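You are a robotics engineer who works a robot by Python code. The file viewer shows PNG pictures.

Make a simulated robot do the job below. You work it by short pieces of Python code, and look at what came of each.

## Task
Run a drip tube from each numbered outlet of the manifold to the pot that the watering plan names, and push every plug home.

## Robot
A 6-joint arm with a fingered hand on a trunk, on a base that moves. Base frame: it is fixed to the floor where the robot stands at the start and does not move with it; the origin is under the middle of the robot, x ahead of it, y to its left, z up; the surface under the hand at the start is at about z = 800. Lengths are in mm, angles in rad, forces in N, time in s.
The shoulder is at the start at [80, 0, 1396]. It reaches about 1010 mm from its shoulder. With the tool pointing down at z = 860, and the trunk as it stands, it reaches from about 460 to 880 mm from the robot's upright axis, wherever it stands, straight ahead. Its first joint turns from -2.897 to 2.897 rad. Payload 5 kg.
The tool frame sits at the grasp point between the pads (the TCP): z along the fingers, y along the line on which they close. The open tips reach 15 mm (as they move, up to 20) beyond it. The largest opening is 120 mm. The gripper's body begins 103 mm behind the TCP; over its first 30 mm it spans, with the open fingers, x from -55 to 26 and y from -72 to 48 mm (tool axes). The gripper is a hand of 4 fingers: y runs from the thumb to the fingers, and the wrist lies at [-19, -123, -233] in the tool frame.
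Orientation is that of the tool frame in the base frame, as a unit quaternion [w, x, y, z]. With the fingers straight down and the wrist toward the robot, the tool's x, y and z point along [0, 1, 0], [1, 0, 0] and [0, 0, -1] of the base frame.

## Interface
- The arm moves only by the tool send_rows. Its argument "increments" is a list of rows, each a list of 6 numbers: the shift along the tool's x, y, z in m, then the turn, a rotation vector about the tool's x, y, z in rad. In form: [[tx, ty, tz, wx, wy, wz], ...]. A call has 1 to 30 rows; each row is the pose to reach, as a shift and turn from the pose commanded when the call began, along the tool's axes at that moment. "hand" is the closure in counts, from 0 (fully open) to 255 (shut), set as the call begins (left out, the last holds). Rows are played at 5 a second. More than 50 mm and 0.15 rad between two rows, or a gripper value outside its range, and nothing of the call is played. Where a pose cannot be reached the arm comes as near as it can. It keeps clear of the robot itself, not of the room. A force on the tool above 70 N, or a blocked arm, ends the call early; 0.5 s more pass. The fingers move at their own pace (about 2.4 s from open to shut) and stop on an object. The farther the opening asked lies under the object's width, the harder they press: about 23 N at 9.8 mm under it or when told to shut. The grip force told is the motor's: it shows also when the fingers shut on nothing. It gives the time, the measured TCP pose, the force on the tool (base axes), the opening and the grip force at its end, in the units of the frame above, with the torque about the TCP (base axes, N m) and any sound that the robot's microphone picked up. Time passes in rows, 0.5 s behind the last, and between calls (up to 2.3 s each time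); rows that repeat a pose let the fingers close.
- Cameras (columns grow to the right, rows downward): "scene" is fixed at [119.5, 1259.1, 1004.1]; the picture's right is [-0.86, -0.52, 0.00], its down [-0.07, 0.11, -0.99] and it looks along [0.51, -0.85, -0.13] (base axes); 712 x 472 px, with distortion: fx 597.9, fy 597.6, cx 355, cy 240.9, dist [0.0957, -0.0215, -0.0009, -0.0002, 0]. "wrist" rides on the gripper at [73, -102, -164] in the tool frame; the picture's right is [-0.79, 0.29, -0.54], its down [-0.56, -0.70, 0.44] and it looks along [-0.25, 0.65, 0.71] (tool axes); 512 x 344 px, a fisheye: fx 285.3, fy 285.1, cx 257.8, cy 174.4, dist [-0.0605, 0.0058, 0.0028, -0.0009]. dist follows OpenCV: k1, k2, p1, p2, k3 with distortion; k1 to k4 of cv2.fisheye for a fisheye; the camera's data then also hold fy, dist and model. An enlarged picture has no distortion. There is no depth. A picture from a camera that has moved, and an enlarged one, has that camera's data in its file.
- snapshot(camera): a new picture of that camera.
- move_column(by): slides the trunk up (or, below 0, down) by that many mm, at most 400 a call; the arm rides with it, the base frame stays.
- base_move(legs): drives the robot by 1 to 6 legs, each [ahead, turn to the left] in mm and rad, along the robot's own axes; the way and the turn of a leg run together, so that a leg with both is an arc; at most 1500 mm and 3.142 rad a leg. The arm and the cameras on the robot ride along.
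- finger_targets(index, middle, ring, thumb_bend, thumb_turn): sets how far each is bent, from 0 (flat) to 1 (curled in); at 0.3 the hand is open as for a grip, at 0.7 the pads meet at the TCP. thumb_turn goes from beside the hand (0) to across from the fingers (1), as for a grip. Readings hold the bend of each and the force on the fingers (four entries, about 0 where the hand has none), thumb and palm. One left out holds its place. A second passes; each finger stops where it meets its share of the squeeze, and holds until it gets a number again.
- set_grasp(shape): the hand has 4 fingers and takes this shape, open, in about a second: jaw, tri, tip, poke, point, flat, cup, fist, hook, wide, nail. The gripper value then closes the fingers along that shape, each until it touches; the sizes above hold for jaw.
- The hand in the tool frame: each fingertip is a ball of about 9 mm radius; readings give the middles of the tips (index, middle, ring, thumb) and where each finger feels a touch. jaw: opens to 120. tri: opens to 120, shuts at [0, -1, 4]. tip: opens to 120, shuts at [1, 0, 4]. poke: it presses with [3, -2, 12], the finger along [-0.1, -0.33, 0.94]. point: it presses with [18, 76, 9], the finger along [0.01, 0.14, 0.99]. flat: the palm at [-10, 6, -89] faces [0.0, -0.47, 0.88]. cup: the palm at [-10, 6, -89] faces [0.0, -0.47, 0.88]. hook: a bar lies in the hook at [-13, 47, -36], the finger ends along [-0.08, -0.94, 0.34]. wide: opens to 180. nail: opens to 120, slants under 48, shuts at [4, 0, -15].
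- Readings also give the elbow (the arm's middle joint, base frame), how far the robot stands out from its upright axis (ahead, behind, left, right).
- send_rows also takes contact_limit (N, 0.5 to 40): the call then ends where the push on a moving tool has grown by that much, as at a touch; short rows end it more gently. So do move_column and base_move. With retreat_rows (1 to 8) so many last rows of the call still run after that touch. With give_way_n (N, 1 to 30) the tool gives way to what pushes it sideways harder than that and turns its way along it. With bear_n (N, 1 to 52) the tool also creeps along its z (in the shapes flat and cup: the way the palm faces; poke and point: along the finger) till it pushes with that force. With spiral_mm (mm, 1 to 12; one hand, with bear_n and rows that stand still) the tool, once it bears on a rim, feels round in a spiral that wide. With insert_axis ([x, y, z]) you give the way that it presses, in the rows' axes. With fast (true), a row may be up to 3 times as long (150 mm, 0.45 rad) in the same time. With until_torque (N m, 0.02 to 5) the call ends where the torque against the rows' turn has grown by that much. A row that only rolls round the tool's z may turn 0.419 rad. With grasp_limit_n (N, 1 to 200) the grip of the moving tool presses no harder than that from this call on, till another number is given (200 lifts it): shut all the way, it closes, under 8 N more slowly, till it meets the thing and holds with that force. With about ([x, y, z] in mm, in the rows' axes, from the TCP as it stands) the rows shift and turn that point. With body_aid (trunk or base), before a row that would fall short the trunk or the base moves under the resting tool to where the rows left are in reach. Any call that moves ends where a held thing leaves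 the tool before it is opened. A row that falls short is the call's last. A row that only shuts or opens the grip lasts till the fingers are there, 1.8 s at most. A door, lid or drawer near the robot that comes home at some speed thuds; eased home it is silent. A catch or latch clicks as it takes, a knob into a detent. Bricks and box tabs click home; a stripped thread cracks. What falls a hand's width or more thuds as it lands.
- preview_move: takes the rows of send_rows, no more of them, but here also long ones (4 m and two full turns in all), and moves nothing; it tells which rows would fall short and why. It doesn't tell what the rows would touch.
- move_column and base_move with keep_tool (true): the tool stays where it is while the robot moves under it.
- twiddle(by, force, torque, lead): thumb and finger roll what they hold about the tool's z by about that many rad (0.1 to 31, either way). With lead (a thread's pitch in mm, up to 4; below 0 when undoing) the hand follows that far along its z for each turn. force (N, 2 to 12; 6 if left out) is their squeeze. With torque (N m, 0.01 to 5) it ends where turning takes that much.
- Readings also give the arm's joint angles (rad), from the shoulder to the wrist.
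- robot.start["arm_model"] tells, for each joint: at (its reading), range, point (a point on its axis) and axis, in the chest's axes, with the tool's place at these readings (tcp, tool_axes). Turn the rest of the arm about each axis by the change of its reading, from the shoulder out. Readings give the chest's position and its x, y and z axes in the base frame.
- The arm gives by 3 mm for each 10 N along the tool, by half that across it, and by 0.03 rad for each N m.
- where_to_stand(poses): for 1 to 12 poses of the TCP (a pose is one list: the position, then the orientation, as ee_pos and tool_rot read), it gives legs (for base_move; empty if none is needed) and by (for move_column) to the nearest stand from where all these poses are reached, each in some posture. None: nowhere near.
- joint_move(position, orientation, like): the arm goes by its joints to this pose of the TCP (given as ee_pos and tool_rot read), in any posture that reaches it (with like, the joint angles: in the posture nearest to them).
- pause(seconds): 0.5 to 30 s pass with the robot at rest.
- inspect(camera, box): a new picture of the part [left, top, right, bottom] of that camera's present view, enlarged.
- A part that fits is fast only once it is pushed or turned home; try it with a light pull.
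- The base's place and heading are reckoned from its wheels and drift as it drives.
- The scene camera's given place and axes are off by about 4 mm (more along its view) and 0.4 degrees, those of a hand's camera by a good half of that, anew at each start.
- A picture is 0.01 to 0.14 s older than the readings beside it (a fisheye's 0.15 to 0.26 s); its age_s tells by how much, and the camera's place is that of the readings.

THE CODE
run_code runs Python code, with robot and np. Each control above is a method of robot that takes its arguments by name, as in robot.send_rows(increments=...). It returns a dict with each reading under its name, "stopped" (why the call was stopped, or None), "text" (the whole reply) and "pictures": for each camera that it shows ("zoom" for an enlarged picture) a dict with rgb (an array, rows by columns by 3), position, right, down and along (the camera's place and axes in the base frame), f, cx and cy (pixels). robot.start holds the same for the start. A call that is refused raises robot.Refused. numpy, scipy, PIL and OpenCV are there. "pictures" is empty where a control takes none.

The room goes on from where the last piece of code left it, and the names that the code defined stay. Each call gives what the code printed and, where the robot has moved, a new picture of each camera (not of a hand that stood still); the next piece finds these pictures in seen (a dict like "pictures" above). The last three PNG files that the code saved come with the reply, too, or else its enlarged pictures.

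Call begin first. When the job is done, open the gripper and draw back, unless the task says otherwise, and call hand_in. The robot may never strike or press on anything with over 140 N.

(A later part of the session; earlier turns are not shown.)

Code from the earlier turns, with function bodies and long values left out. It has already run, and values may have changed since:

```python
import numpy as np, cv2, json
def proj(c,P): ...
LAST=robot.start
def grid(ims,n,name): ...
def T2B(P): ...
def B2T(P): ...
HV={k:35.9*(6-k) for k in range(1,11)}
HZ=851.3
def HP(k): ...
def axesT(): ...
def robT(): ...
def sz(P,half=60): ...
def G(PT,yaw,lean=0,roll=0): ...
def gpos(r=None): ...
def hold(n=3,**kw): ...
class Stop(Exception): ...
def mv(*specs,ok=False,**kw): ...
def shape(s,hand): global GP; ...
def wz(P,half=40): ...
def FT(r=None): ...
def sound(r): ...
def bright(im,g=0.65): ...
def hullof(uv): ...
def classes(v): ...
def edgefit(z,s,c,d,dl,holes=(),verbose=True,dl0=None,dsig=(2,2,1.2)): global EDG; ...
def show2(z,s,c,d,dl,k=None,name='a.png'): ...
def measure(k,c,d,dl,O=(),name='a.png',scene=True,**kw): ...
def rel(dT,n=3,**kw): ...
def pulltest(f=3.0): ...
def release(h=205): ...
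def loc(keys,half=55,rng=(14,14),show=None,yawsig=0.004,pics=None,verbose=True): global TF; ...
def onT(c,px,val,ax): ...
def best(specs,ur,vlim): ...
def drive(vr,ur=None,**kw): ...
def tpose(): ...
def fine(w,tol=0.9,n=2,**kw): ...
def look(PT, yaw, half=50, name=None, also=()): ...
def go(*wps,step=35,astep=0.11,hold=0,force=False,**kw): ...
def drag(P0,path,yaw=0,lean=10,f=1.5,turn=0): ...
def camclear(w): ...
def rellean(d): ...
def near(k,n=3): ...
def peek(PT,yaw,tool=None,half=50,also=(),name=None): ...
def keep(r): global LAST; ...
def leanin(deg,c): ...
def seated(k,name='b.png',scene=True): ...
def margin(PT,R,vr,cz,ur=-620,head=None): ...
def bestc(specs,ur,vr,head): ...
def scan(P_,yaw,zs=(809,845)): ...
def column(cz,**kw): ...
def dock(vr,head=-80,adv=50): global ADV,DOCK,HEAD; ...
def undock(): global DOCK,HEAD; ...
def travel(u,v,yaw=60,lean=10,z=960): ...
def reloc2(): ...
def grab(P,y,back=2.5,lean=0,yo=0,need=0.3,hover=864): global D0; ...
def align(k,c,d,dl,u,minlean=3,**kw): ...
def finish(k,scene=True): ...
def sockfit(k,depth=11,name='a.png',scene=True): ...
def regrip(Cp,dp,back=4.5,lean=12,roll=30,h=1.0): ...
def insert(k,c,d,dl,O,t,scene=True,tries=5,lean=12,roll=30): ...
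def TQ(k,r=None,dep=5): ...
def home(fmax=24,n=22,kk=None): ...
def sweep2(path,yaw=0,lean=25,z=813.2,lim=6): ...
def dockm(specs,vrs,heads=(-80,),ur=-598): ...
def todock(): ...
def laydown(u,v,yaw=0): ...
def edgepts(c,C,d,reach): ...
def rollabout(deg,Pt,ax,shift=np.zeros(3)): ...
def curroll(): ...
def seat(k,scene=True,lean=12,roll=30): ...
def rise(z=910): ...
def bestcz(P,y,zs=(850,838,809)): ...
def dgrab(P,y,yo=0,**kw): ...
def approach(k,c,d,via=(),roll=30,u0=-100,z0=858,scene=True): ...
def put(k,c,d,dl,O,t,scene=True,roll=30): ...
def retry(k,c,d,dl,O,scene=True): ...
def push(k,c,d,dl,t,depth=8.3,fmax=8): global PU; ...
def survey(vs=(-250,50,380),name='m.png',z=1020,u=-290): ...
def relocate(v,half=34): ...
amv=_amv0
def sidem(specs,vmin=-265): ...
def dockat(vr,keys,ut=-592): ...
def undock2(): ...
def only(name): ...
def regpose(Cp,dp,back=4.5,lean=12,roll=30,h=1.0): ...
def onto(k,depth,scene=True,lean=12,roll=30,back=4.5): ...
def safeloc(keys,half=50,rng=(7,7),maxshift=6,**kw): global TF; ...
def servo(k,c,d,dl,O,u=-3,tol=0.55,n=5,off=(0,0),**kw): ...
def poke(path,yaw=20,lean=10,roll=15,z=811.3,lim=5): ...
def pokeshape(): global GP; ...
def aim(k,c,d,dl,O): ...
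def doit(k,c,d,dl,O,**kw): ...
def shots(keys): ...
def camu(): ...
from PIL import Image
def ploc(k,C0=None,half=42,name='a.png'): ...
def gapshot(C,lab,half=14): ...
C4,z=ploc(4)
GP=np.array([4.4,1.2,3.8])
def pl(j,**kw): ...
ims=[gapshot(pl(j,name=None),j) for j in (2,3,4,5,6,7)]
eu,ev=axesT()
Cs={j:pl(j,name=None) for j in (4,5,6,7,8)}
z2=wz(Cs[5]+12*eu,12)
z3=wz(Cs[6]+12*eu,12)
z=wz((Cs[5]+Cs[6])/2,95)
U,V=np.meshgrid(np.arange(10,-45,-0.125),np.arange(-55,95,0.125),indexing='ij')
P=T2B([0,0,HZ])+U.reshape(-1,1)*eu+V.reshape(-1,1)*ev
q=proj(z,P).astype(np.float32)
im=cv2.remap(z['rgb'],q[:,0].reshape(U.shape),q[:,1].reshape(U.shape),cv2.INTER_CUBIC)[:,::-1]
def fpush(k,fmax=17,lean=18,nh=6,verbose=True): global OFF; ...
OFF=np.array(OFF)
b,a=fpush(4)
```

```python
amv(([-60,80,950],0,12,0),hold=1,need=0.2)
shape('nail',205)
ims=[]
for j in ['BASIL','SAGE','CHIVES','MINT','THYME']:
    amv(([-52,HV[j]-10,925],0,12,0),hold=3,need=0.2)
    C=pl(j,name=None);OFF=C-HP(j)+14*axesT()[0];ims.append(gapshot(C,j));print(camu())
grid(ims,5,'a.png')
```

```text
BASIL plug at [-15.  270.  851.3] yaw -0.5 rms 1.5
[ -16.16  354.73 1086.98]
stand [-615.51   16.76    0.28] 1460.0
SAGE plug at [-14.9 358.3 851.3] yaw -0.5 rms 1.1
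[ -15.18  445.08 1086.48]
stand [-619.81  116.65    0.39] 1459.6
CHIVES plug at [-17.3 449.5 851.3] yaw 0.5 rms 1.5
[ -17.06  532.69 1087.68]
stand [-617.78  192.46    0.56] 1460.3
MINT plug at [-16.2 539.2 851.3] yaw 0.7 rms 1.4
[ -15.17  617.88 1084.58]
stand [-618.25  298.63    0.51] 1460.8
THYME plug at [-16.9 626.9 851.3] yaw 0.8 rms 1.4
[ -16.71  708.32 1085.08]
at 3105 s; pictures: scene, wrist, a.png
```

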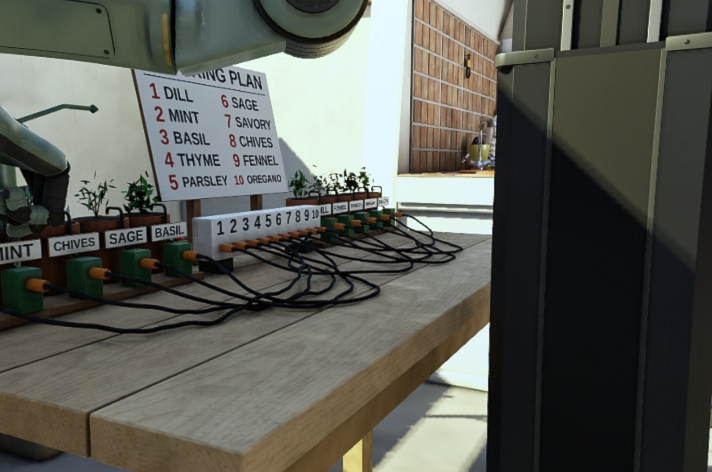

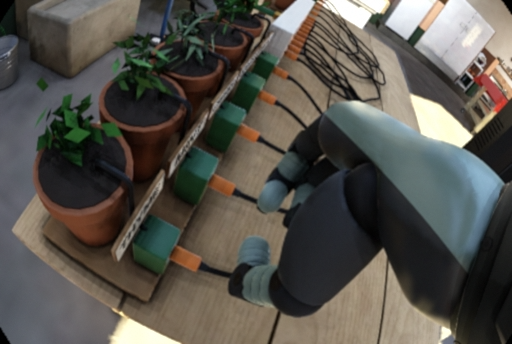

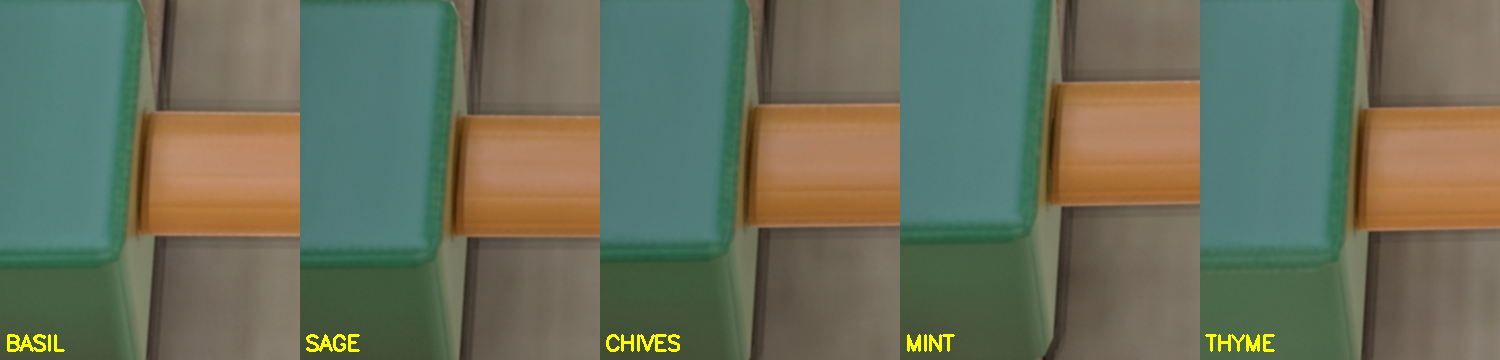

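```python
amv(([-70,500,950],0,12,0),([-70,HV[1],950],0,12,0),also=[([-35,HV[j],851],0,12,0) for j in (1,)],hold=1,need=0.3)
amv(([-50,HV[1],900],0,12,0),also=[([-35,HV[j],851],0,12,0) for j in (1,2,3,4,5)],hold=3,need=0.4)
hold(5,hand=220);print(LAST['opening'],LAST['fingertips'],robT())
OFF=np.zeros(3)+4*axesT()[1]
C=pl(1);OFF=C-HP(1)+14*axesT()[0];print(OFF)
before=gapshot(C,'1 before')
def over(C,back=21,up=14):
    eu,ev=axesT();w=regpose(C+[0,0,up],eu,back,12,0,1.5)
    r=go(w,step=10,hold=2,contact_limit=3,force=True)
    if r['stopped']: raise Stop(r['stopped'])
    fine(w,0.7)
over(C)
grid([bright(wz(C-15*axesT()[0],35)['rgb']),bright(sz(C-15*axesT()[0],40)['rgb'])],2,'b.png')
```

```text
16.1 [[5.5, 16.4, -15.4], [-12.0, -4.0, -56.1], [-32.2, -7.9, -65.3], [2.9, -18.2, -17.8]] [-618.27  298.53    0.51]
1 plug at [-15.5 188.6 851.3] yaw 0.2 rms 1.0
[-2.9   8.78  0.  ]
at 3115 s; pictures: scene, wrist, a.png, b.png
```

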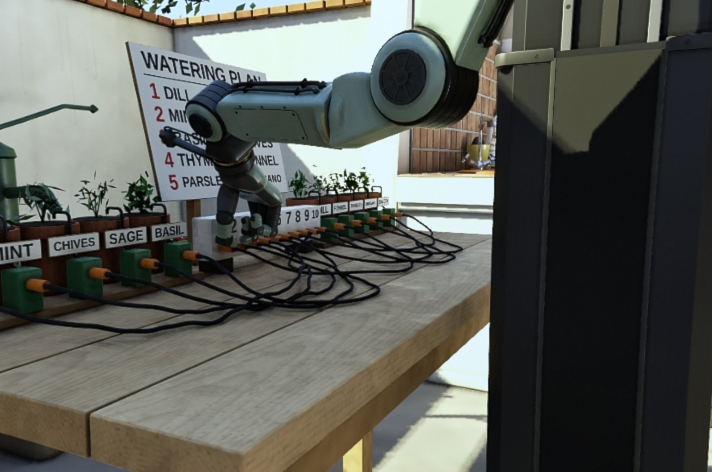

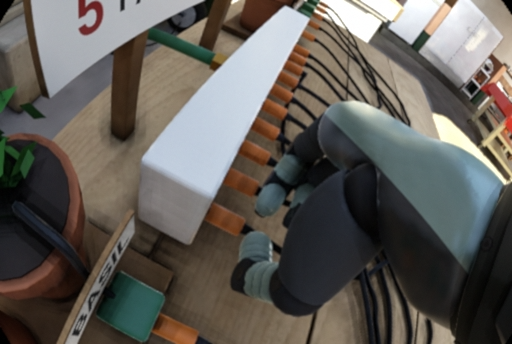

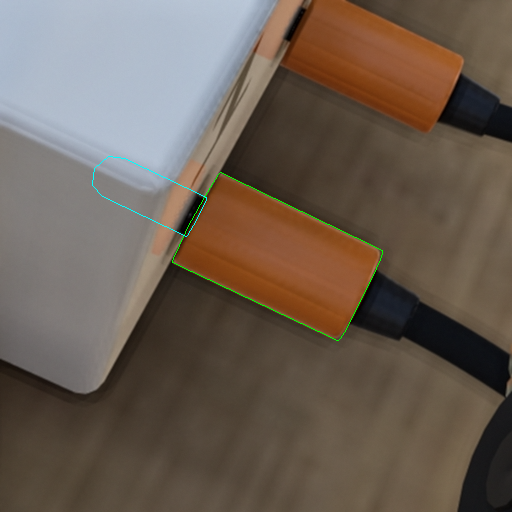

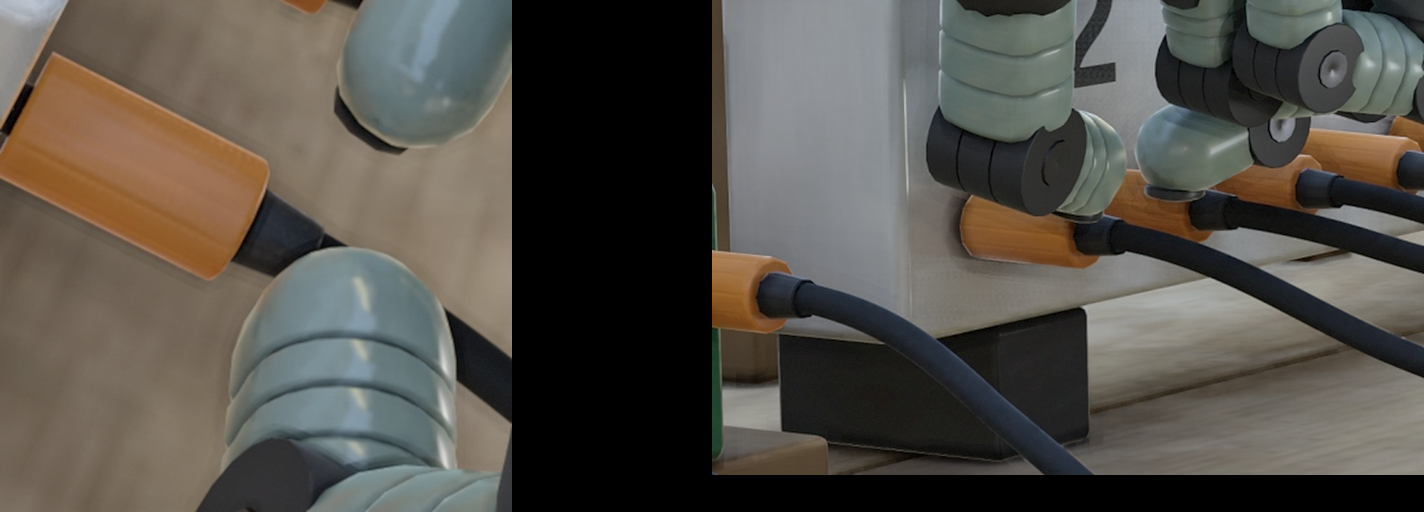

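```python
rel([-15,0,40],0);amv(([-80,HV[1],950],0,12,0),hold=1,need=0.2)
shape('tip',222);hold(4);print(LAST['opening'],LAST['fingertips'])
ft=np.array(LAST['fingertips']);print((ft[0]+ft[3])/2,GP)
c=B2T(C)
mv(([c[0]-30,c[1],895],0,12,0),hold=3)
C=pl(1,name=None);c=B2T(C)
mv(([c[0]-22,c[1],868],0,12,0),step=10,hold=2,contact_limit=3);print(gpos(),FT())
grid([bright(wz(C-15*axesT()[0],45)['rgb']),bright(sz(C-15*axesT()[0]+[0,0,15],55)['rgb'])],2,'b.png')
```

```text
15.2 [[2.1, 17.3, 5.4], [-11.0, -4.7, -55.1], [-32.8, -7.8, -65.8], [0.2, -17.4, 3.2]]
[ 1.15 -0.05  4.3 ] [ 1.2 -1.2  4.5]
1 plug at [-14.5 187.9 851.3] yaw 0.3 rms 1.1
[-37.2  185.96 869.44] [-0.26 -0.16 -0.24]
at 3125 s; pictures: scene, wrist, b.png
```

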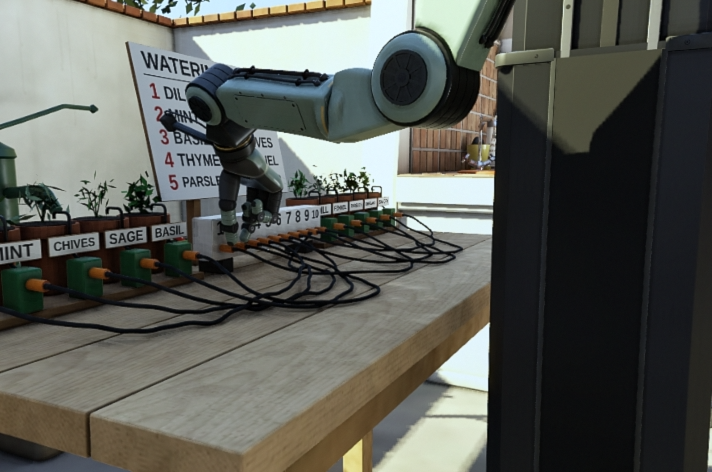

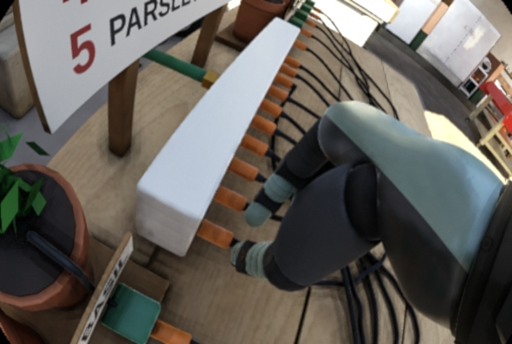

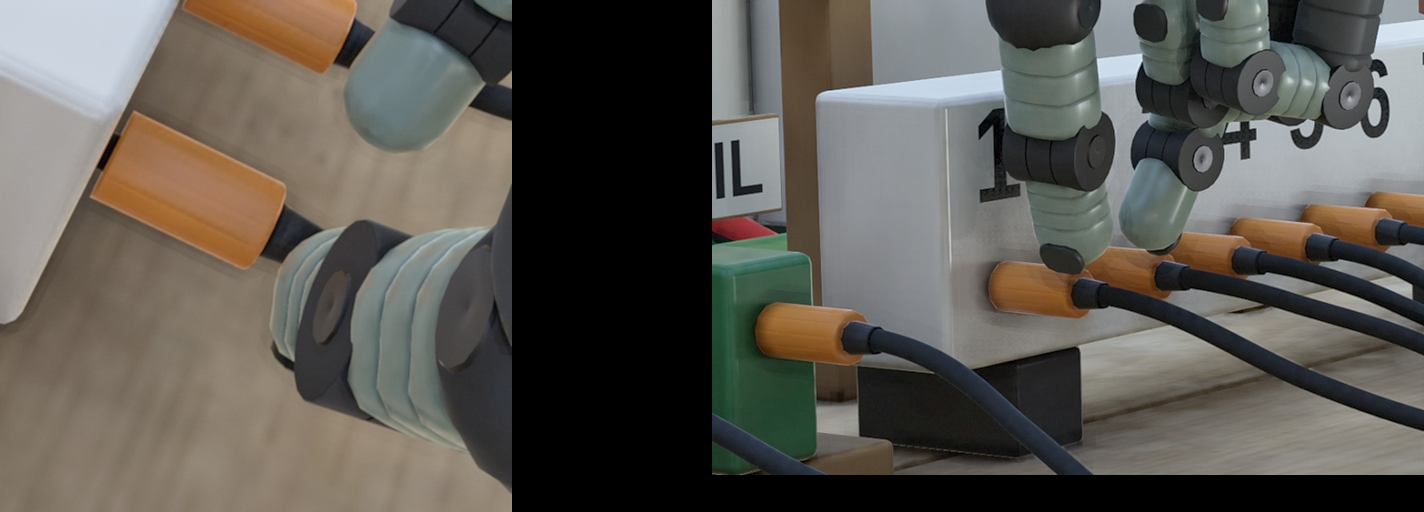

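```python
hold(4,hand=230);print(LAST['opening'],LAST['fingertips'])
w=G([c[0]-22,c[1],862],0,12,0);go(w,step=4,hold=2,contact_limit=2);fine(w,0.7);print(gpos(),FT())
r=rel([0,0,-10],2,step=2,contact_limit=2);print(gpos(),FT(),r['stopped'],r['finger forces'])
grid([bright(wz(C-15*axesT()[0],45)['rgb']),bright(sz(C-15*axesT()[0]+[0,0,5],40)['rgb'])],2,'b.png')
```

```text
10.0 [[1.6, 14.5, 4.2], [-10.4, -4.0, -55.8], [-33.3, -8.1, -65.6], [-0.8, -15.8, 4.6]]
[-36.03 186.4  861.74] [-0.25  0.27  0.48]
[-36.02 185.89 852.04] [ 0.05 -0.05  0.02] None [0.0, 0.1, 0.1, 0.0, 0.1, 0.0]
at 3130 s; pictures: scene, wrist, b.png
```

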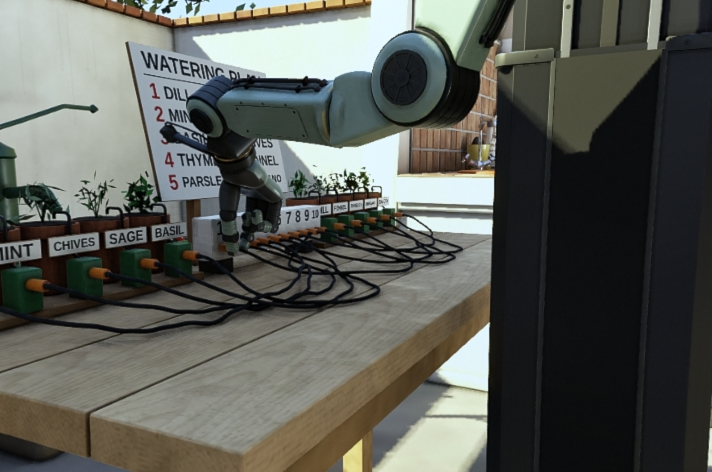

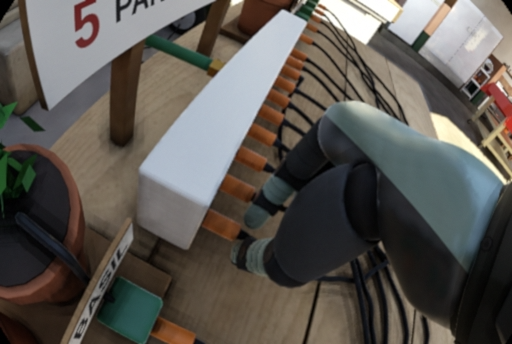

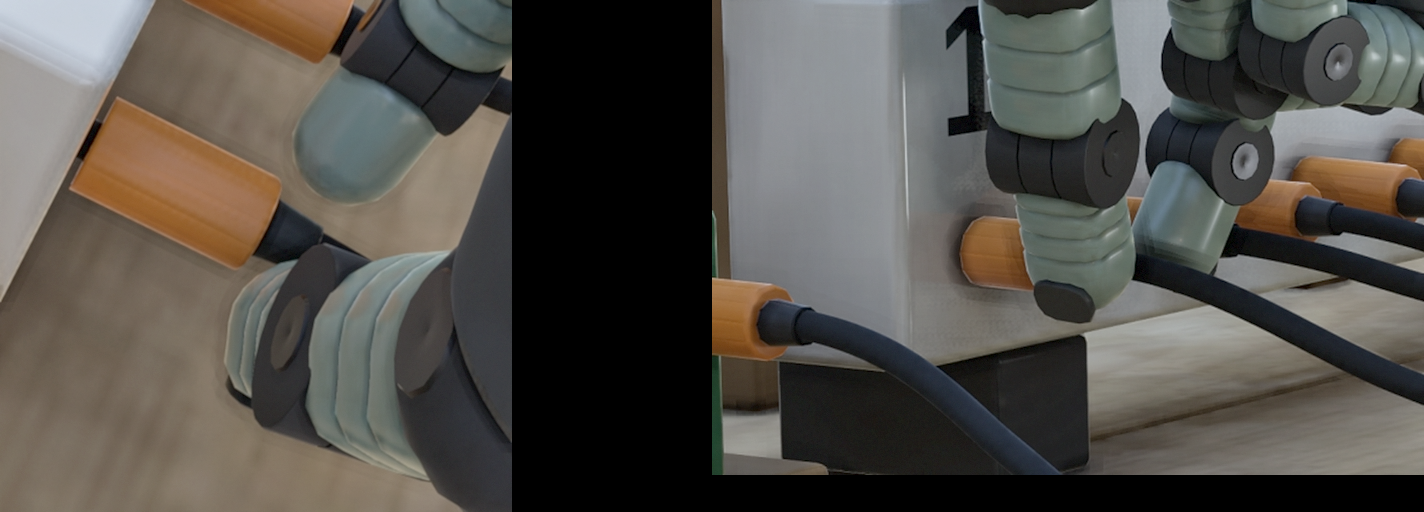

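```python
rel([1.5,1.5,0],2);print(gpos(),FT())
r=hold(7,hand=255,grasp_limit_n=6);f=FT();print(r['opening'],r['grip_force'],f,r['finger forces'])
if np.hypot(*f[1:])>1.2: rel([0,*(0.4*f[1:])],1)
r=hold(4,hand=255,grasp_limit_n=15);print(r['opening'],r['grip_force'],FT(),r['finger forces'])
for i in range(14):
    f=FT();r=rel([1.0,*np.where(np.abs(f[1:])>1.5,0.15*f[1:],0)],2);f=FT();print(gpos(),f,r['opening'],sound(r))
    if f[0]<-18 or np.hypot(*f[1:])>7 or r['opening']>11: break
hold(5);print(FT(),camu())
grid([bright(wz(C,35)['rgb']),bright(sz(C-5*axesT()[0]+[0,0,5],40)['rgb'])],2,'b.png')
```

```text
[-35.13 188.28 851.74] [-0.01  0.18 -0.36]
0.0 5.5 [-0.68 -0.65  0.16] [6.7, 0.1, 0.0, 0.0, 4.7, 0.1]
0.0 15.2 [-4.81 -2.11  0.69] [19.9, 0.0, 0.0, 0.0, 8.7, 0.1]
[-38.38 186.94 851.33] [-9.83 -3.43  1.01] 0.0 []
[-37.95 186.47 851.83] [-11.22  -2.05   2.56] 0.0 []
[-37.8  186.26 852.13] [-11.73  -1.59   1.13] 0.0 []
[-37.61 186.13 852.03] [-13.43  -2.06   2.14] 0.0 []
[-38.14 186.01 851.13] [-15.95  -0.94   1.41] 0.0 []
[-37.95 185.98 851.23] [-18.32  -1.22   1.8 ] 0.0 []
[-17.95  -1.66   1.46] [  -0.42  285.74 1031.01]
at 3139 s; pictures: scene, wrist, b.png
```

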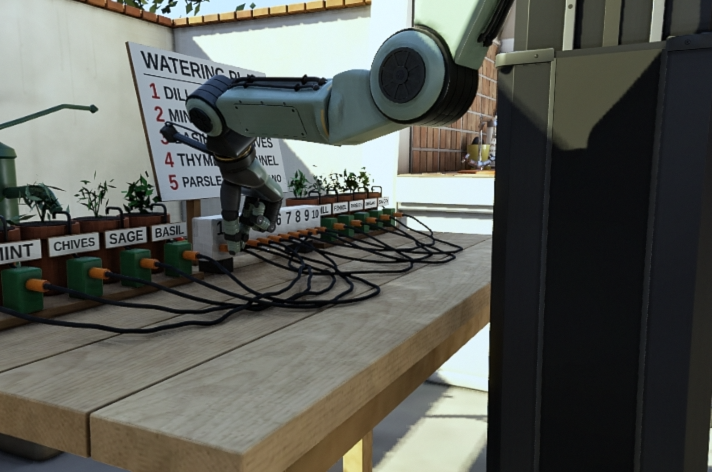

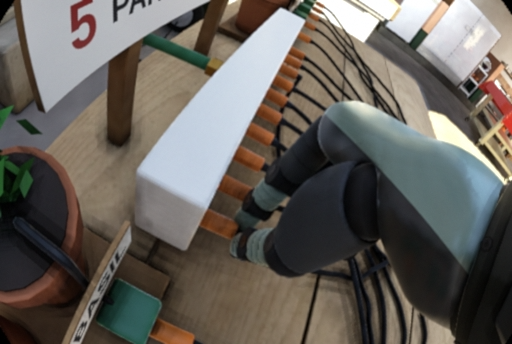

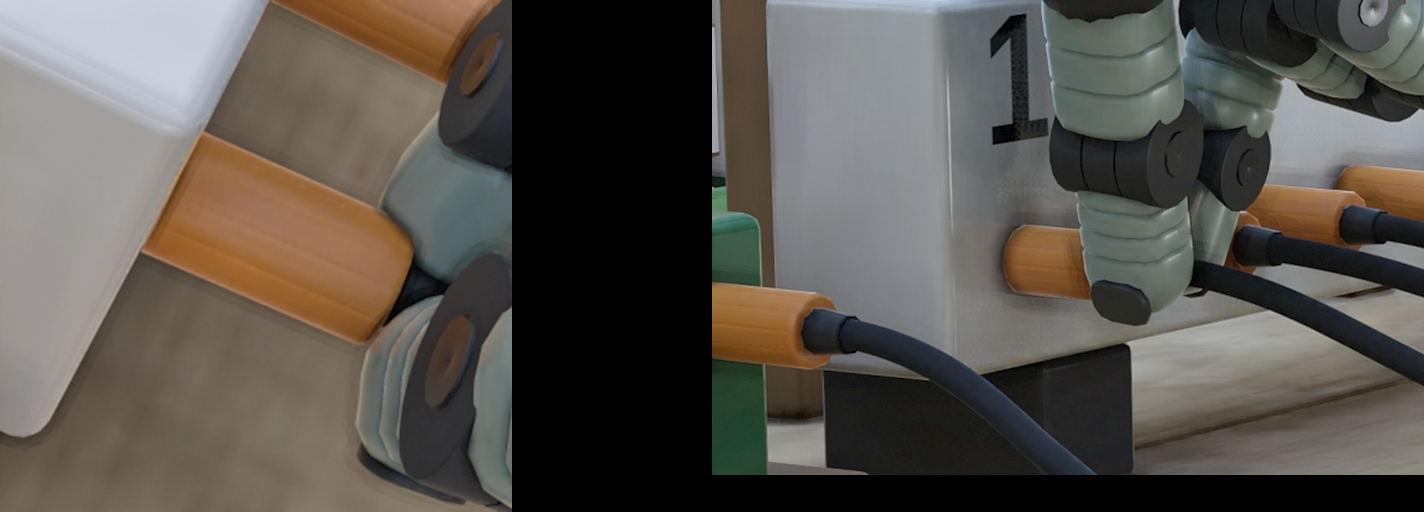

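```python
def easeoff():
    for i in range(8):
        f=FT()
        if f[0]>-6: break
        rel([max(-3,(f[0]+4)*0.35),0,0],1)
    hold(5,hand=228,grasp_limit_n=15);print('opened',FT(),LAST['opening'])
    r=rel([-2,0,0],1);r=rel([-3,0,22],0,step=4,contact_limit=3)
    if r['stopped']: raise Stop(r['stopped'])
easeoff()
mv(([c[0]-32,c[1],897],0,12,0),hold=3)
C=pl(1,name=None)
grid([before,gapshot(C,'1 after'),gapshot(pl(2,name=None),2)],3,'a.png')
```

```text
opened [0.22 0.24 0.09] 12.8
1 plug at [-14.  187.7 851.3] yaw 1.6 rms 1.4
2 plug at [-14.3 151.9 851.3] yaw 1.2 rms 0.7
at 3146 s; pictures: scene, wrist, a.png
```

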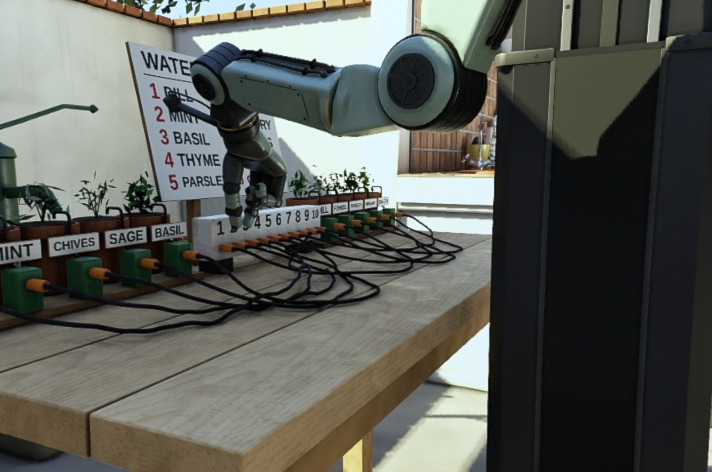

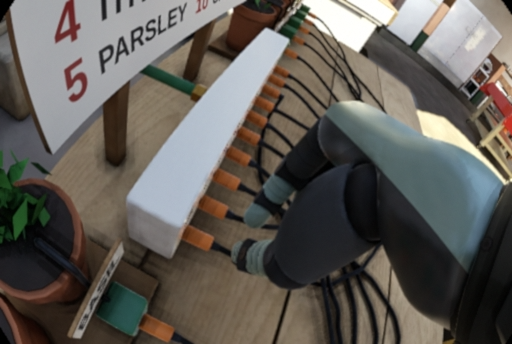

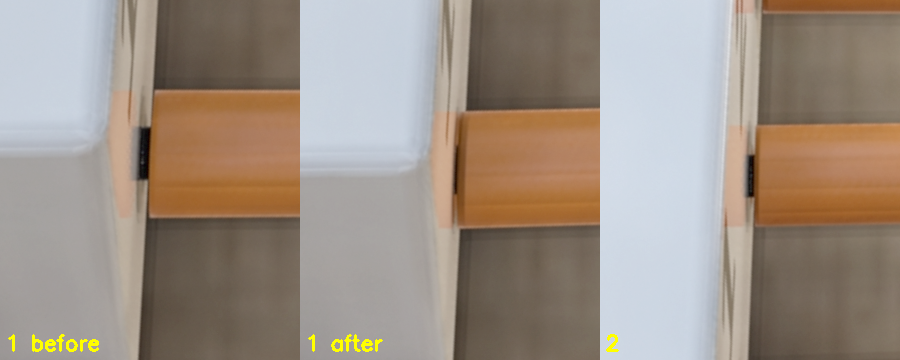

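```python
def cpush(k,fmax=19,roll=0,need=0.3):
    global OFF
    eu,ev=axesT();o=B2T(HP(k)+OFF)
    amv(([o[0]-46,o[1],897],0,12,roll),also=[([o[0]-30,o[1],851],0,12,roll)],hold=3,need=need)
    hold(4,hand=229)
    C=pl(k,name=None);OFF=C-HP(k)+14*eu;c=B2T(C);before=gapshot(C,'%s before'%k)
    w=G([c[0]-22,c[1]-0.5,866],0,12,roll);r=go(w,step=8,hold=2,contact_limit=3,force=True)
    if r['stopped']: raise Stop(r['stopped'])
    fine(w,0.7)
    r=rel([0,0,852.3-gpos()[2]],2,step=2,contact_limit=2.5);print(gpos()-c,FT(),r['stopped'],r['finger forces'])
    if r['stopped'] and gpos()[2]>855: rel([0,0,25],1,step=6);raise Stop('touched on the way down')
    rel([1.0,0,0],1)
    r=hold(7,hand=255,grasp_limit_n=6);f=FT()
    if np.hypot(*f[1:])>1.2: rel([0,*(0.4*f[1:])],1)
    r=hold(4,hand=255,grasp_limit_n=15);log=['grip %s %s'%(r['opening'],FT())]
    for i in range(16):
        f=FT();r=rel([1.0,*np.where(np.abs(f[1:])>1.5,0.15*f[1:],0)],2);f=FT();log.append('%.1f:(%.1f,%.1f,%.1f)%s'%(gpos()[0]-c[0],*f,sound(r) or ''))
        if f[0]<-fmax or np.hypot(*f[1:])>7 or r['opening']>11: break
    hold(6);print(' '.join(log),FT())
    easeoff();mv(([c[0]-32,c[1],897],0,12,roll),hold=3)
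    return [before,gapshot(pl(k,name=None),'%s after'%k)]
ims=[]
for k in (2,3): ims+=cpush(k)
grid(ims,4,'a.png')
```

```text
2 plug at [-14.6 152.7 851.3] yaw 1.1 rms 0.8
[-20.57  -1.05   0.95] [ 0.06  0.32 -0.13] None [0.1, 0.1, 0.0, 0.1, 0.0, 0.1]
grip 0.2 [-5.16 -2.21  0.52] -20.1:(-0.4,-0.7,2.3) -19.4:(-2.5,-0.2,1.2) -19.1:(-3.9,-0.4,2.9) -18.4:(-5.0,-0.6,2.2) -18.1:(-6.2,-0.6,1.7) -18.1:(-7.0,-0.7,1.5) -19.0:(-9.3,-0.3,2.2) -18.6:(-10.8,-0.4,2.7) -18.6:(-11.4,-0.9,1.7) -18.2:(-12.9,-1.5,1.7) -18.0:(-14.7,-1.7,3.3) -16.2:(-16.3,-1.4,2.3) -16.1:(-17.0,-1.6,2.2) -17.2:(-18.1,-0.8,1.9) -17.0:(-19.7,-0.1,3.3) [-20.24  -0.07   2.93]
opened [-0.2  -0.08  0.03] 14.6
2 plug at [-13.2 151.6 851.3] yaw 1.7 rms 1.6
3 plug at [-14.8 115.9 851.3] yaw 0.5 rms 0.6
[-22.97  -1.75  -0.86] [-0.3  -0.23  0.18] None [0.1, 0.0, 0.1, 0.0, 0.0, 0.0]
grip 0.0 [-0.65 -0.09  0.95] -21.7:(-2.6,-0.9,1.0) -21.4:(-4.9,-0.3,1.6) -21.3:(-5.3,-0.1,1.2) -21.2:(-8.3,0.2,1.2) -20.9:(-10.2,-0.6,1.3) -20.8:(-10.0,-0.1,1.4) -20.5:(-12.2,-0.2,1.7) -20.1:(-14.2,0.6,2.7) -18.7:(-14.2,-0.1,2.0) -18.4:(-14.5,0.8,1.2) -17.9:(-14.3,0.1,1.2) -17.3:(-15.4,0.0,1.6) -17.1:(-16.3,-0.2,1.7) -17.1:(-16.3,-0.6,1.8) -16.9:(-17.5,-0.6,2.4) -16.4:(-20.7,-0.1,2.5) [-20.47  -0.65   2.42]
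opened [-0.72 -0.17 -0.06] 14.2
3 plug at [-12.7 115.7 851.3] yaw 1.0 rms 1.2
at 3210 s; pictures: scene, wrist, a.png
```

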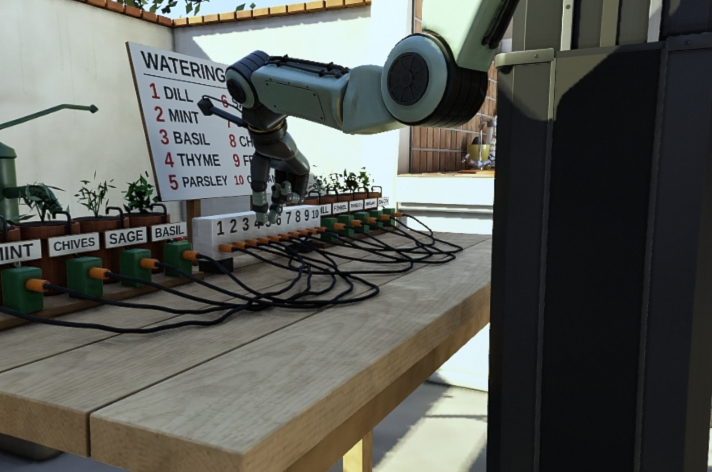

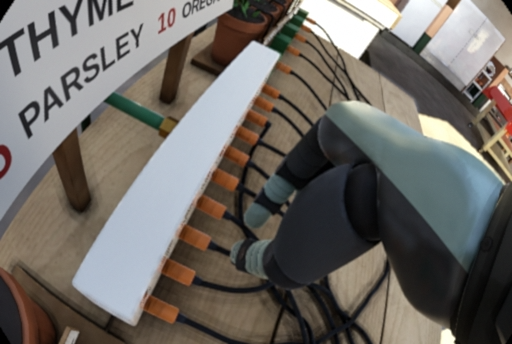

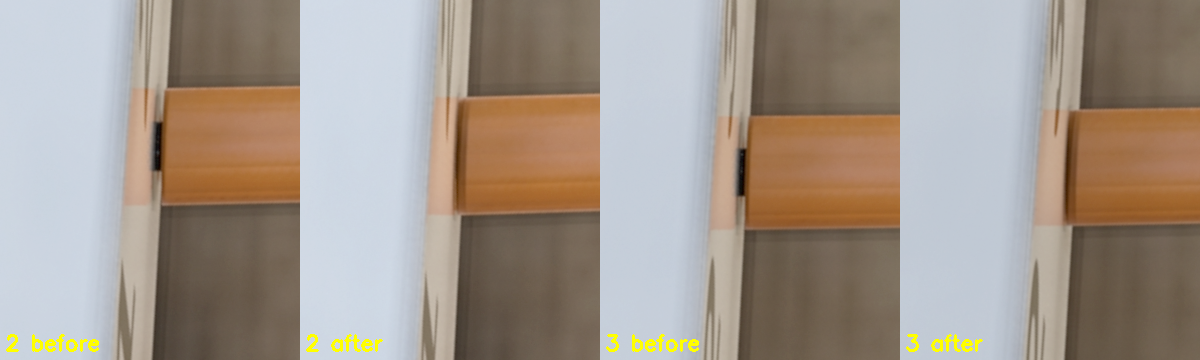

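```python
ims=[]
for k in (4,5): ims+=cpush(k,fmax=18)
grid(ims,4,'a.png')
```

```text
4 plug at [-14.9  79.4 851.3] yaw -0.0 rms 1.1
[-23.52   0.97   3.35] [ 0.08 -0.2  -0.17] None [0.0, 0.0, 0.0, 0.1, 0.0, 0.0]
grip 0.0 [ 0.03 -0.56  1.01] -22.4:(-1.9,-0.3,1.4) -21.3:(-3.7,-0.4,1.0) -20.8:(-5.5,0.3,1.6) -19.4:(-6.5,-0.6,2.2) -18.9:(-6.9,-0.7,1.7) -18.2:(-7.4,-0.1,1.7) -17.9:(-8.8,-1.0,2.1) -16.9:(-10.1,-0.6,2.2) -16.4:(-11.1,-0.9,2.7) -17.6:(-12.6,-0.8,2.8) -17.3:(-13.7,-1.5,2.5) -15.3:(-15.7,-0.8,2.0) -15.2:(-15.8,-0.8,2.4) -15.1:(-17.6,0.2,2.7) -8.3:(-10.8,-1.4,4.3) -7.3:(-8.5,-0.6,5.1) [-6.48 -0.13  5.77]
opened [-0.14  0.    0.18] 13.4
4 plug at [-14.6  80.9 851.3] yaw -0.3 rms 1.7
5 plug at [-13.2  42.9 851.3] yaw 0.4 rms 0.6
[-22.82   0.36   2.24] [-0.13  0.08  0.02] None [0.1, 0.0, 0.0, 0.0, 0.0, 0.0]
grip 2.7 [-0.7   0.6   0.31] -22.2:(-3.4,1.2,0.2) -21.9:(-4.0,0.6,0.5) -21.7:(-4.9,0.8,1.3) -20.8:(-6.5,0.2,1.2) -20.2:(-6.5,0.7,1.5) -19.8:(-6.9,1.1,0.9) -19.1:(-8.6,0.9,1.4) -18.8:(-9.0,1.0,1.8) -18.9:(-11.0,0.3,2.1) -18.6:(-10.9,-0.2,1.4) -17.0:(-13.0,0.2,1.9) -16.8:(-13.6,0.6,1.7) -16.7:(-15.7,1.1,1.5) -16.6:(-15.6,0.7,1.8) -12.1:(-11.1,0.1,2.3) -11.8:(-9.4,1.2,2.3) [-9.33  0.91  1.74]
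opened [-0.64  0.25  0.26] 13.6
5 plug at [-13.3  45.5 851.3] yaw 0.7 rms 1.3
at 3273 s; pictures: scene, wrist, a.png
```

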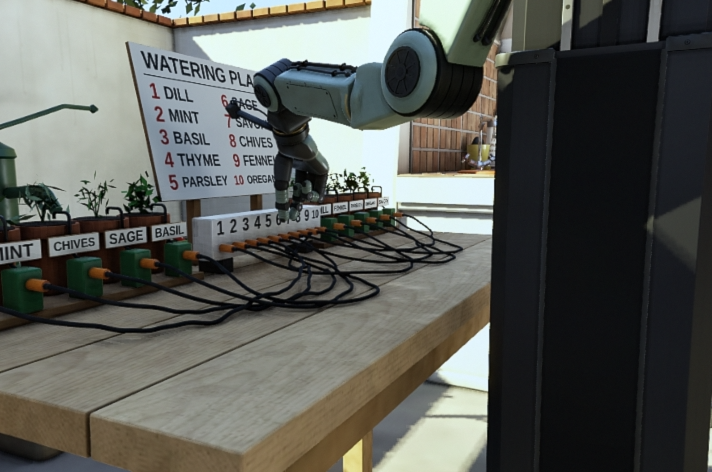

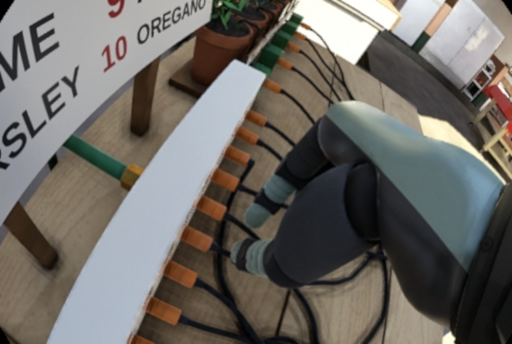

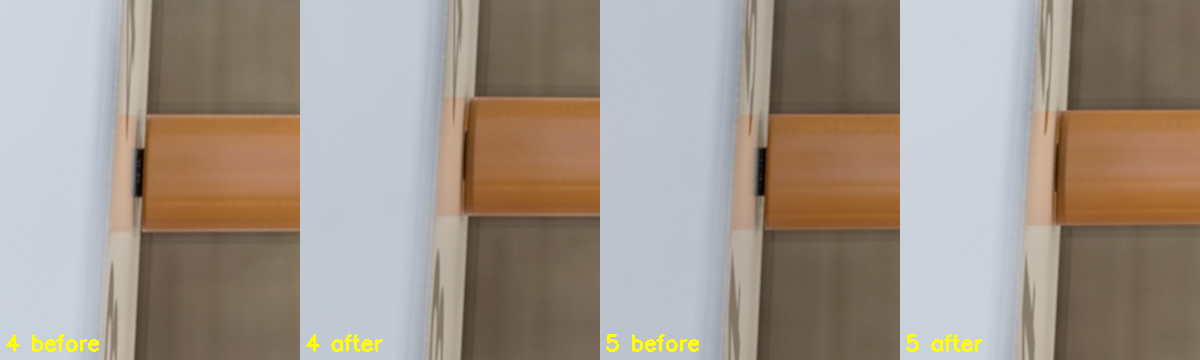

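```python
amv(([-75,40,950],0,12,0),hold=1,need=0.1)
amv(([-75,-200,950],0,12,0),([-75,-560,950],0,12,0),also=[([-35,HV['SAVORY'],851],0,12,0)],hold=2,need=0.2)
print(robT(),gpos(),LAST['chest position'])
OFF=np.zeros(3)
amv(([-48,HV['SAVORY'],905],0,12,0),also=[([-30,HV['SAVORY'],851],0,12,0)],hold=3,need=0.2)
C=pl('SAVORY');OFF=C-HP('SAVORY')+14*axesT()[0];print(OFF,robT())
grid([gapshot(C,'SAVORY')],1,'b.png')
```

```text
stand [-620.77 -270.93   -0.41] 1477.6
[-620.77 -270.93   -0.41] [ -75.57 -560.15  952.24] [296.6, -5.5, 1477.6]
SAVORY plug at [  -5.7 -579.2  851.3] yaw 0.1 rms 2.0
[7.87 3.11 0.  ] [-620.77 -270.93   -0.41]
at 3292 s; pictures: scene, wrist, a.png, b.png
```

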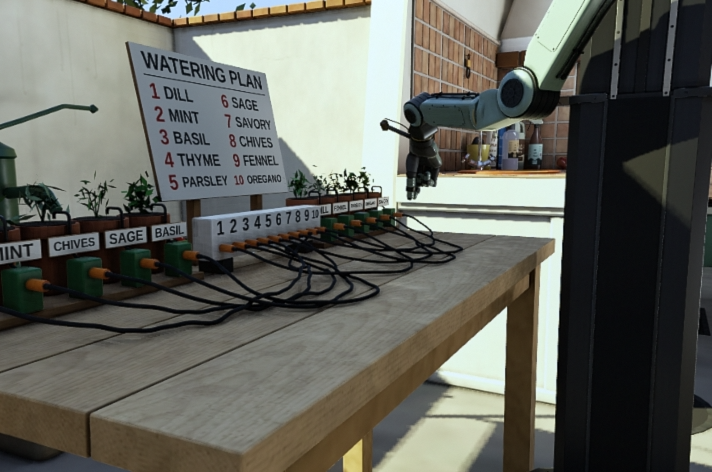

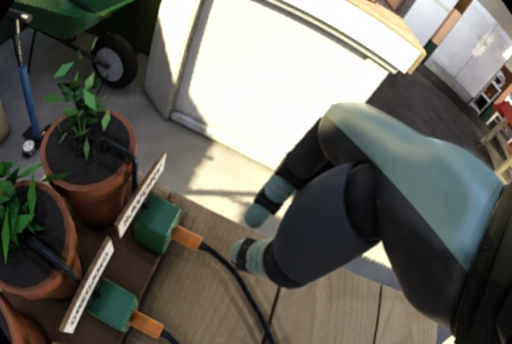

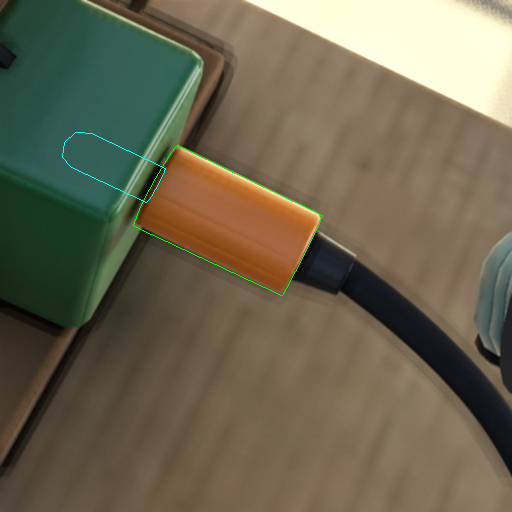

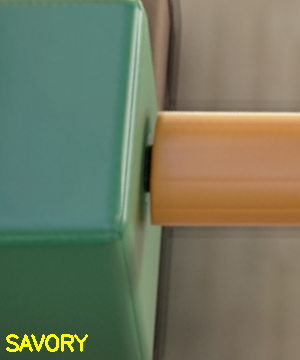

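```python
ims=cpush('SAVORY',fmax=17,need=0.1)
grid(ims,2,'a.png')
```

```text
SAVORY plug at [  -7.8 -579.3  851.3] yaw 0.2 rms 2.0
[-21.48  -1.13   1.65] [-0.09  0.28 -0.15] None [0.0, 0.1, 0.0, 0.0, 0.0, 0.0]
grip 0.1 [0.06 0.82 1.13] -18.8:(-2.6,0.9,0.8) -18.7:(-2.8,0.8,0.4) -18.4:(-5.1,0.6,1.4) -20.5:(-5.7,0.4,1.4) -20.1:(-6.7,0.1,1.6) -17.0:(-6.9,0.4,1.5) -16.7:(-7.8,0.1,1.4) -16.6:(-10.0,0.1,1.6) -16.2:(-10.2,-0.1,1.8) -15.9:(-11.3,0.4,2.1) -15.5:(-12.8,-0.2,2.3) -15.6:(-13.6,-0.0,2.5) -15.3:(-15.1,0.3,2.4) -15.1:(-16.7,0.6,2.6) -13.2:(-18.6,1.0,2.8) [-18.52   0.48   2.72]
opened [-0.47 -0.06 -0.06] 11.9
SAVORY plug at [  -5.1 -580.1  851.3] yaw 1.3 rms 2.6
at 3323 s; pictures: scene, wrist, a.png
```

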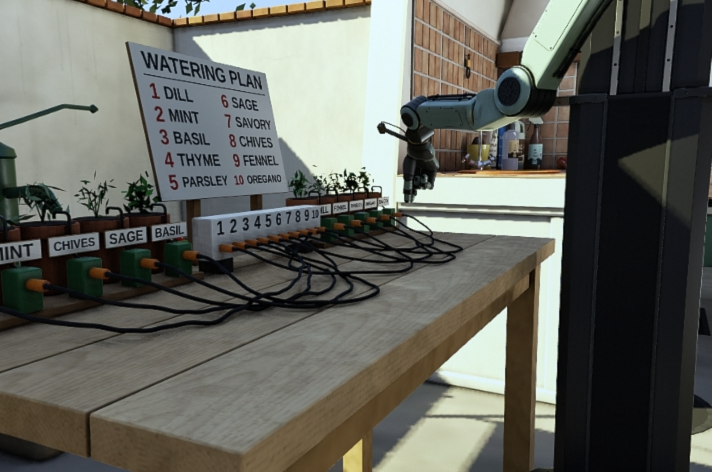

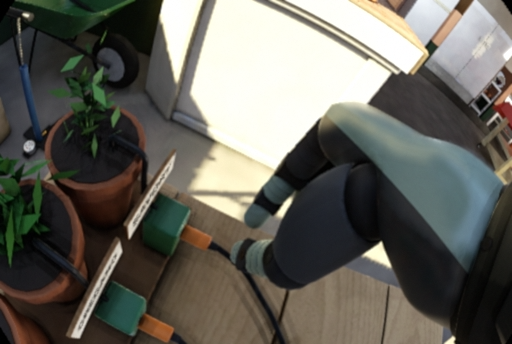

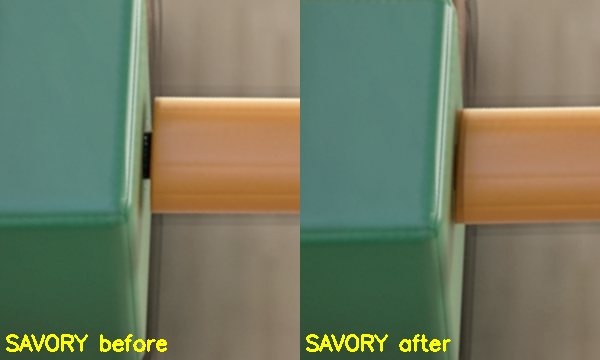

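```python
ims=[]
for v,keys in [(-500,['OREGANO']),(-410,['PARSLEY']),(-325,['FENNEL']),(-240,['DILL']),(-160,[10,9,8]),(-55,[7,6,5]),(50,[4,3,2]),(150,[1])]:
    o=B2T(HP(keys[0])+OFF)
    amv(([o[0]-50,v,925],0,12,0),hold=3,need=0.15)
    for j in keys:
        C=pl(j,name=None);OFF=C-HP(j)+13*axesT()[0];ims.append(cv2.resize(gapshot(C,j),(240,288),interpolation=cv2.INTER_AREA))
grid(ims,7,'a.png')
```

```text
OREGANO plug at [  -7.1 -490.7  851.3] yaw -0.9 rms 0.8
PARSLEY plug at [  -9.6 -403.4  851.3] yaw -0.1 rms 1.0
FENNEL plug at [ -10.1 -316.5  851.3] yaw -0.2 rms 0.9
DILL plug at [ -10.  -228.8  851.3] yaw 0.3 rms 1.4
10 plug at [ -11.  -139.4  851.3] yaw 0.1 rms 1.2
9 plug at [ -11.5 -103.4  851.3] yaw -0.3 rms 1.1
8 plug at [-12.  -67.9 851.3] yaw 0.8 rms 0.8
7 plug at [-11.1 -31.3 851.3] yaw 1.2 rms 1.5
6 plug at [-12.    5.4 851.3] yaw -0.7 rms 1.3
5 plug at [-12.4  40.5 851.3] yaw 1.3 rms 1.4
4 plug at [-12.8  75.3 851.3] yaw 0.2 rms 1.0
3 plug at [-12.9 110.9 851.3] yaw 1.4 rms 1.1
2 plug at [-13.6 146.8 851.3] yaw 1.9 rms 0.9
stand [-617.82 -163.58   -0.12] 1477.8
1 plug at [-13.  183.5 851.3] yaw 1.8 rms 0.9
at 3336 s; pictures: scene, wrist, a.png
```

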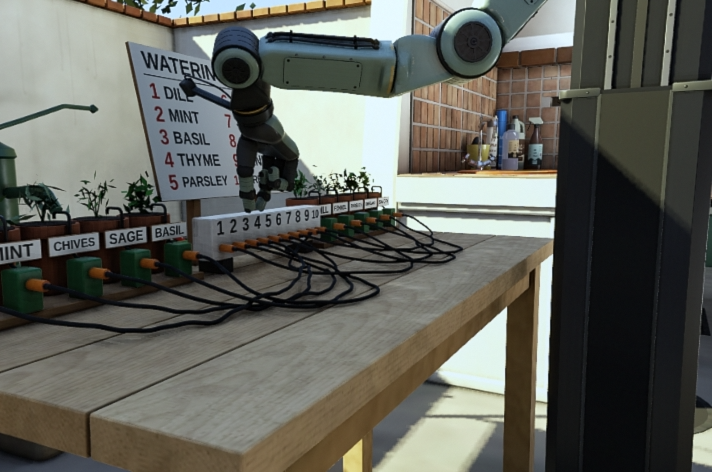

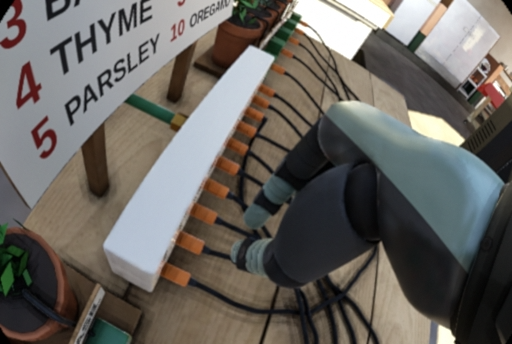

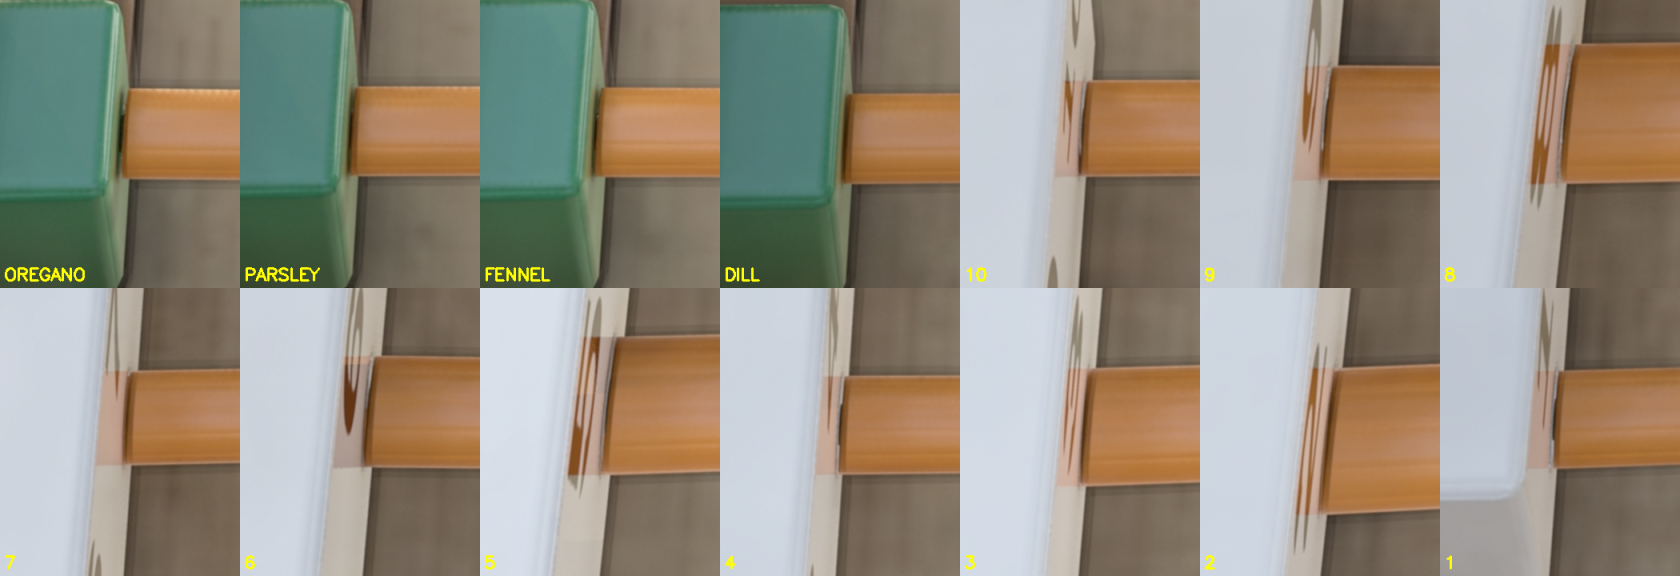

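```python
amv(([-80,100,960],0,12,0),([-80,-470,960],0,12,0),also=[([-30,HV['OREGANO'],851],0,12,0)],hold=1,need=0.15)
OFF=HP('OREGANO')*0+6*axesT()[0]+2*axesT()[1]
ims=cpush('OREGANO',fmax=17,need=0.1)
grid(ims,2,'a.png')
amv(([-90,-480,970],0,12,0),hold=1,need=0.1)
```

```text
OREGANO plug at [  -6.8 -491.3  851.3] yaw -0.7 rms 0.9
[-21.14   1.45   1.45] [0.04 0.   0.2 ] None [0.1, 0.1, 0.0, 0.1, 0.0, 0.0]
grip 0.1 [-2.48 -2.    2.07] -19.9:(-2.6,-2.1,2.7) -19.8:(-3.3,-2.2,2.2) -20.3:(-4.4,-1.3,2.6) -19.5:(-6.5,-1.3,2.4) -18.6:(-7.6,-1.2,2.4) -18.3:(-9.0,-1.1,2.2) -17.5:(-10.3,-1.5,1.6) -17.4:(-10.3,-1.4,1.9) -17.5:(-11.9,-1.1,2.2) -17.3:(-14.2,-1.1,2.8) -17.0:(-15.9,-1.4,2.4) -15.9:(-16.9,-1.7,2.6) -15.8:(-17.1,-2.2,1.9) [-17.17  -2.3    2.11]
opened [-0.35 -0.15  0.12] 13.8
OREGANO plug at [  -5.7 -491.5  851.3] yaw -0.6 rms 1.7
stand [-622.14 -226.27   -0.3 ] 1479.3
at 3374 s; pictures: scene, wrist, a.png
```

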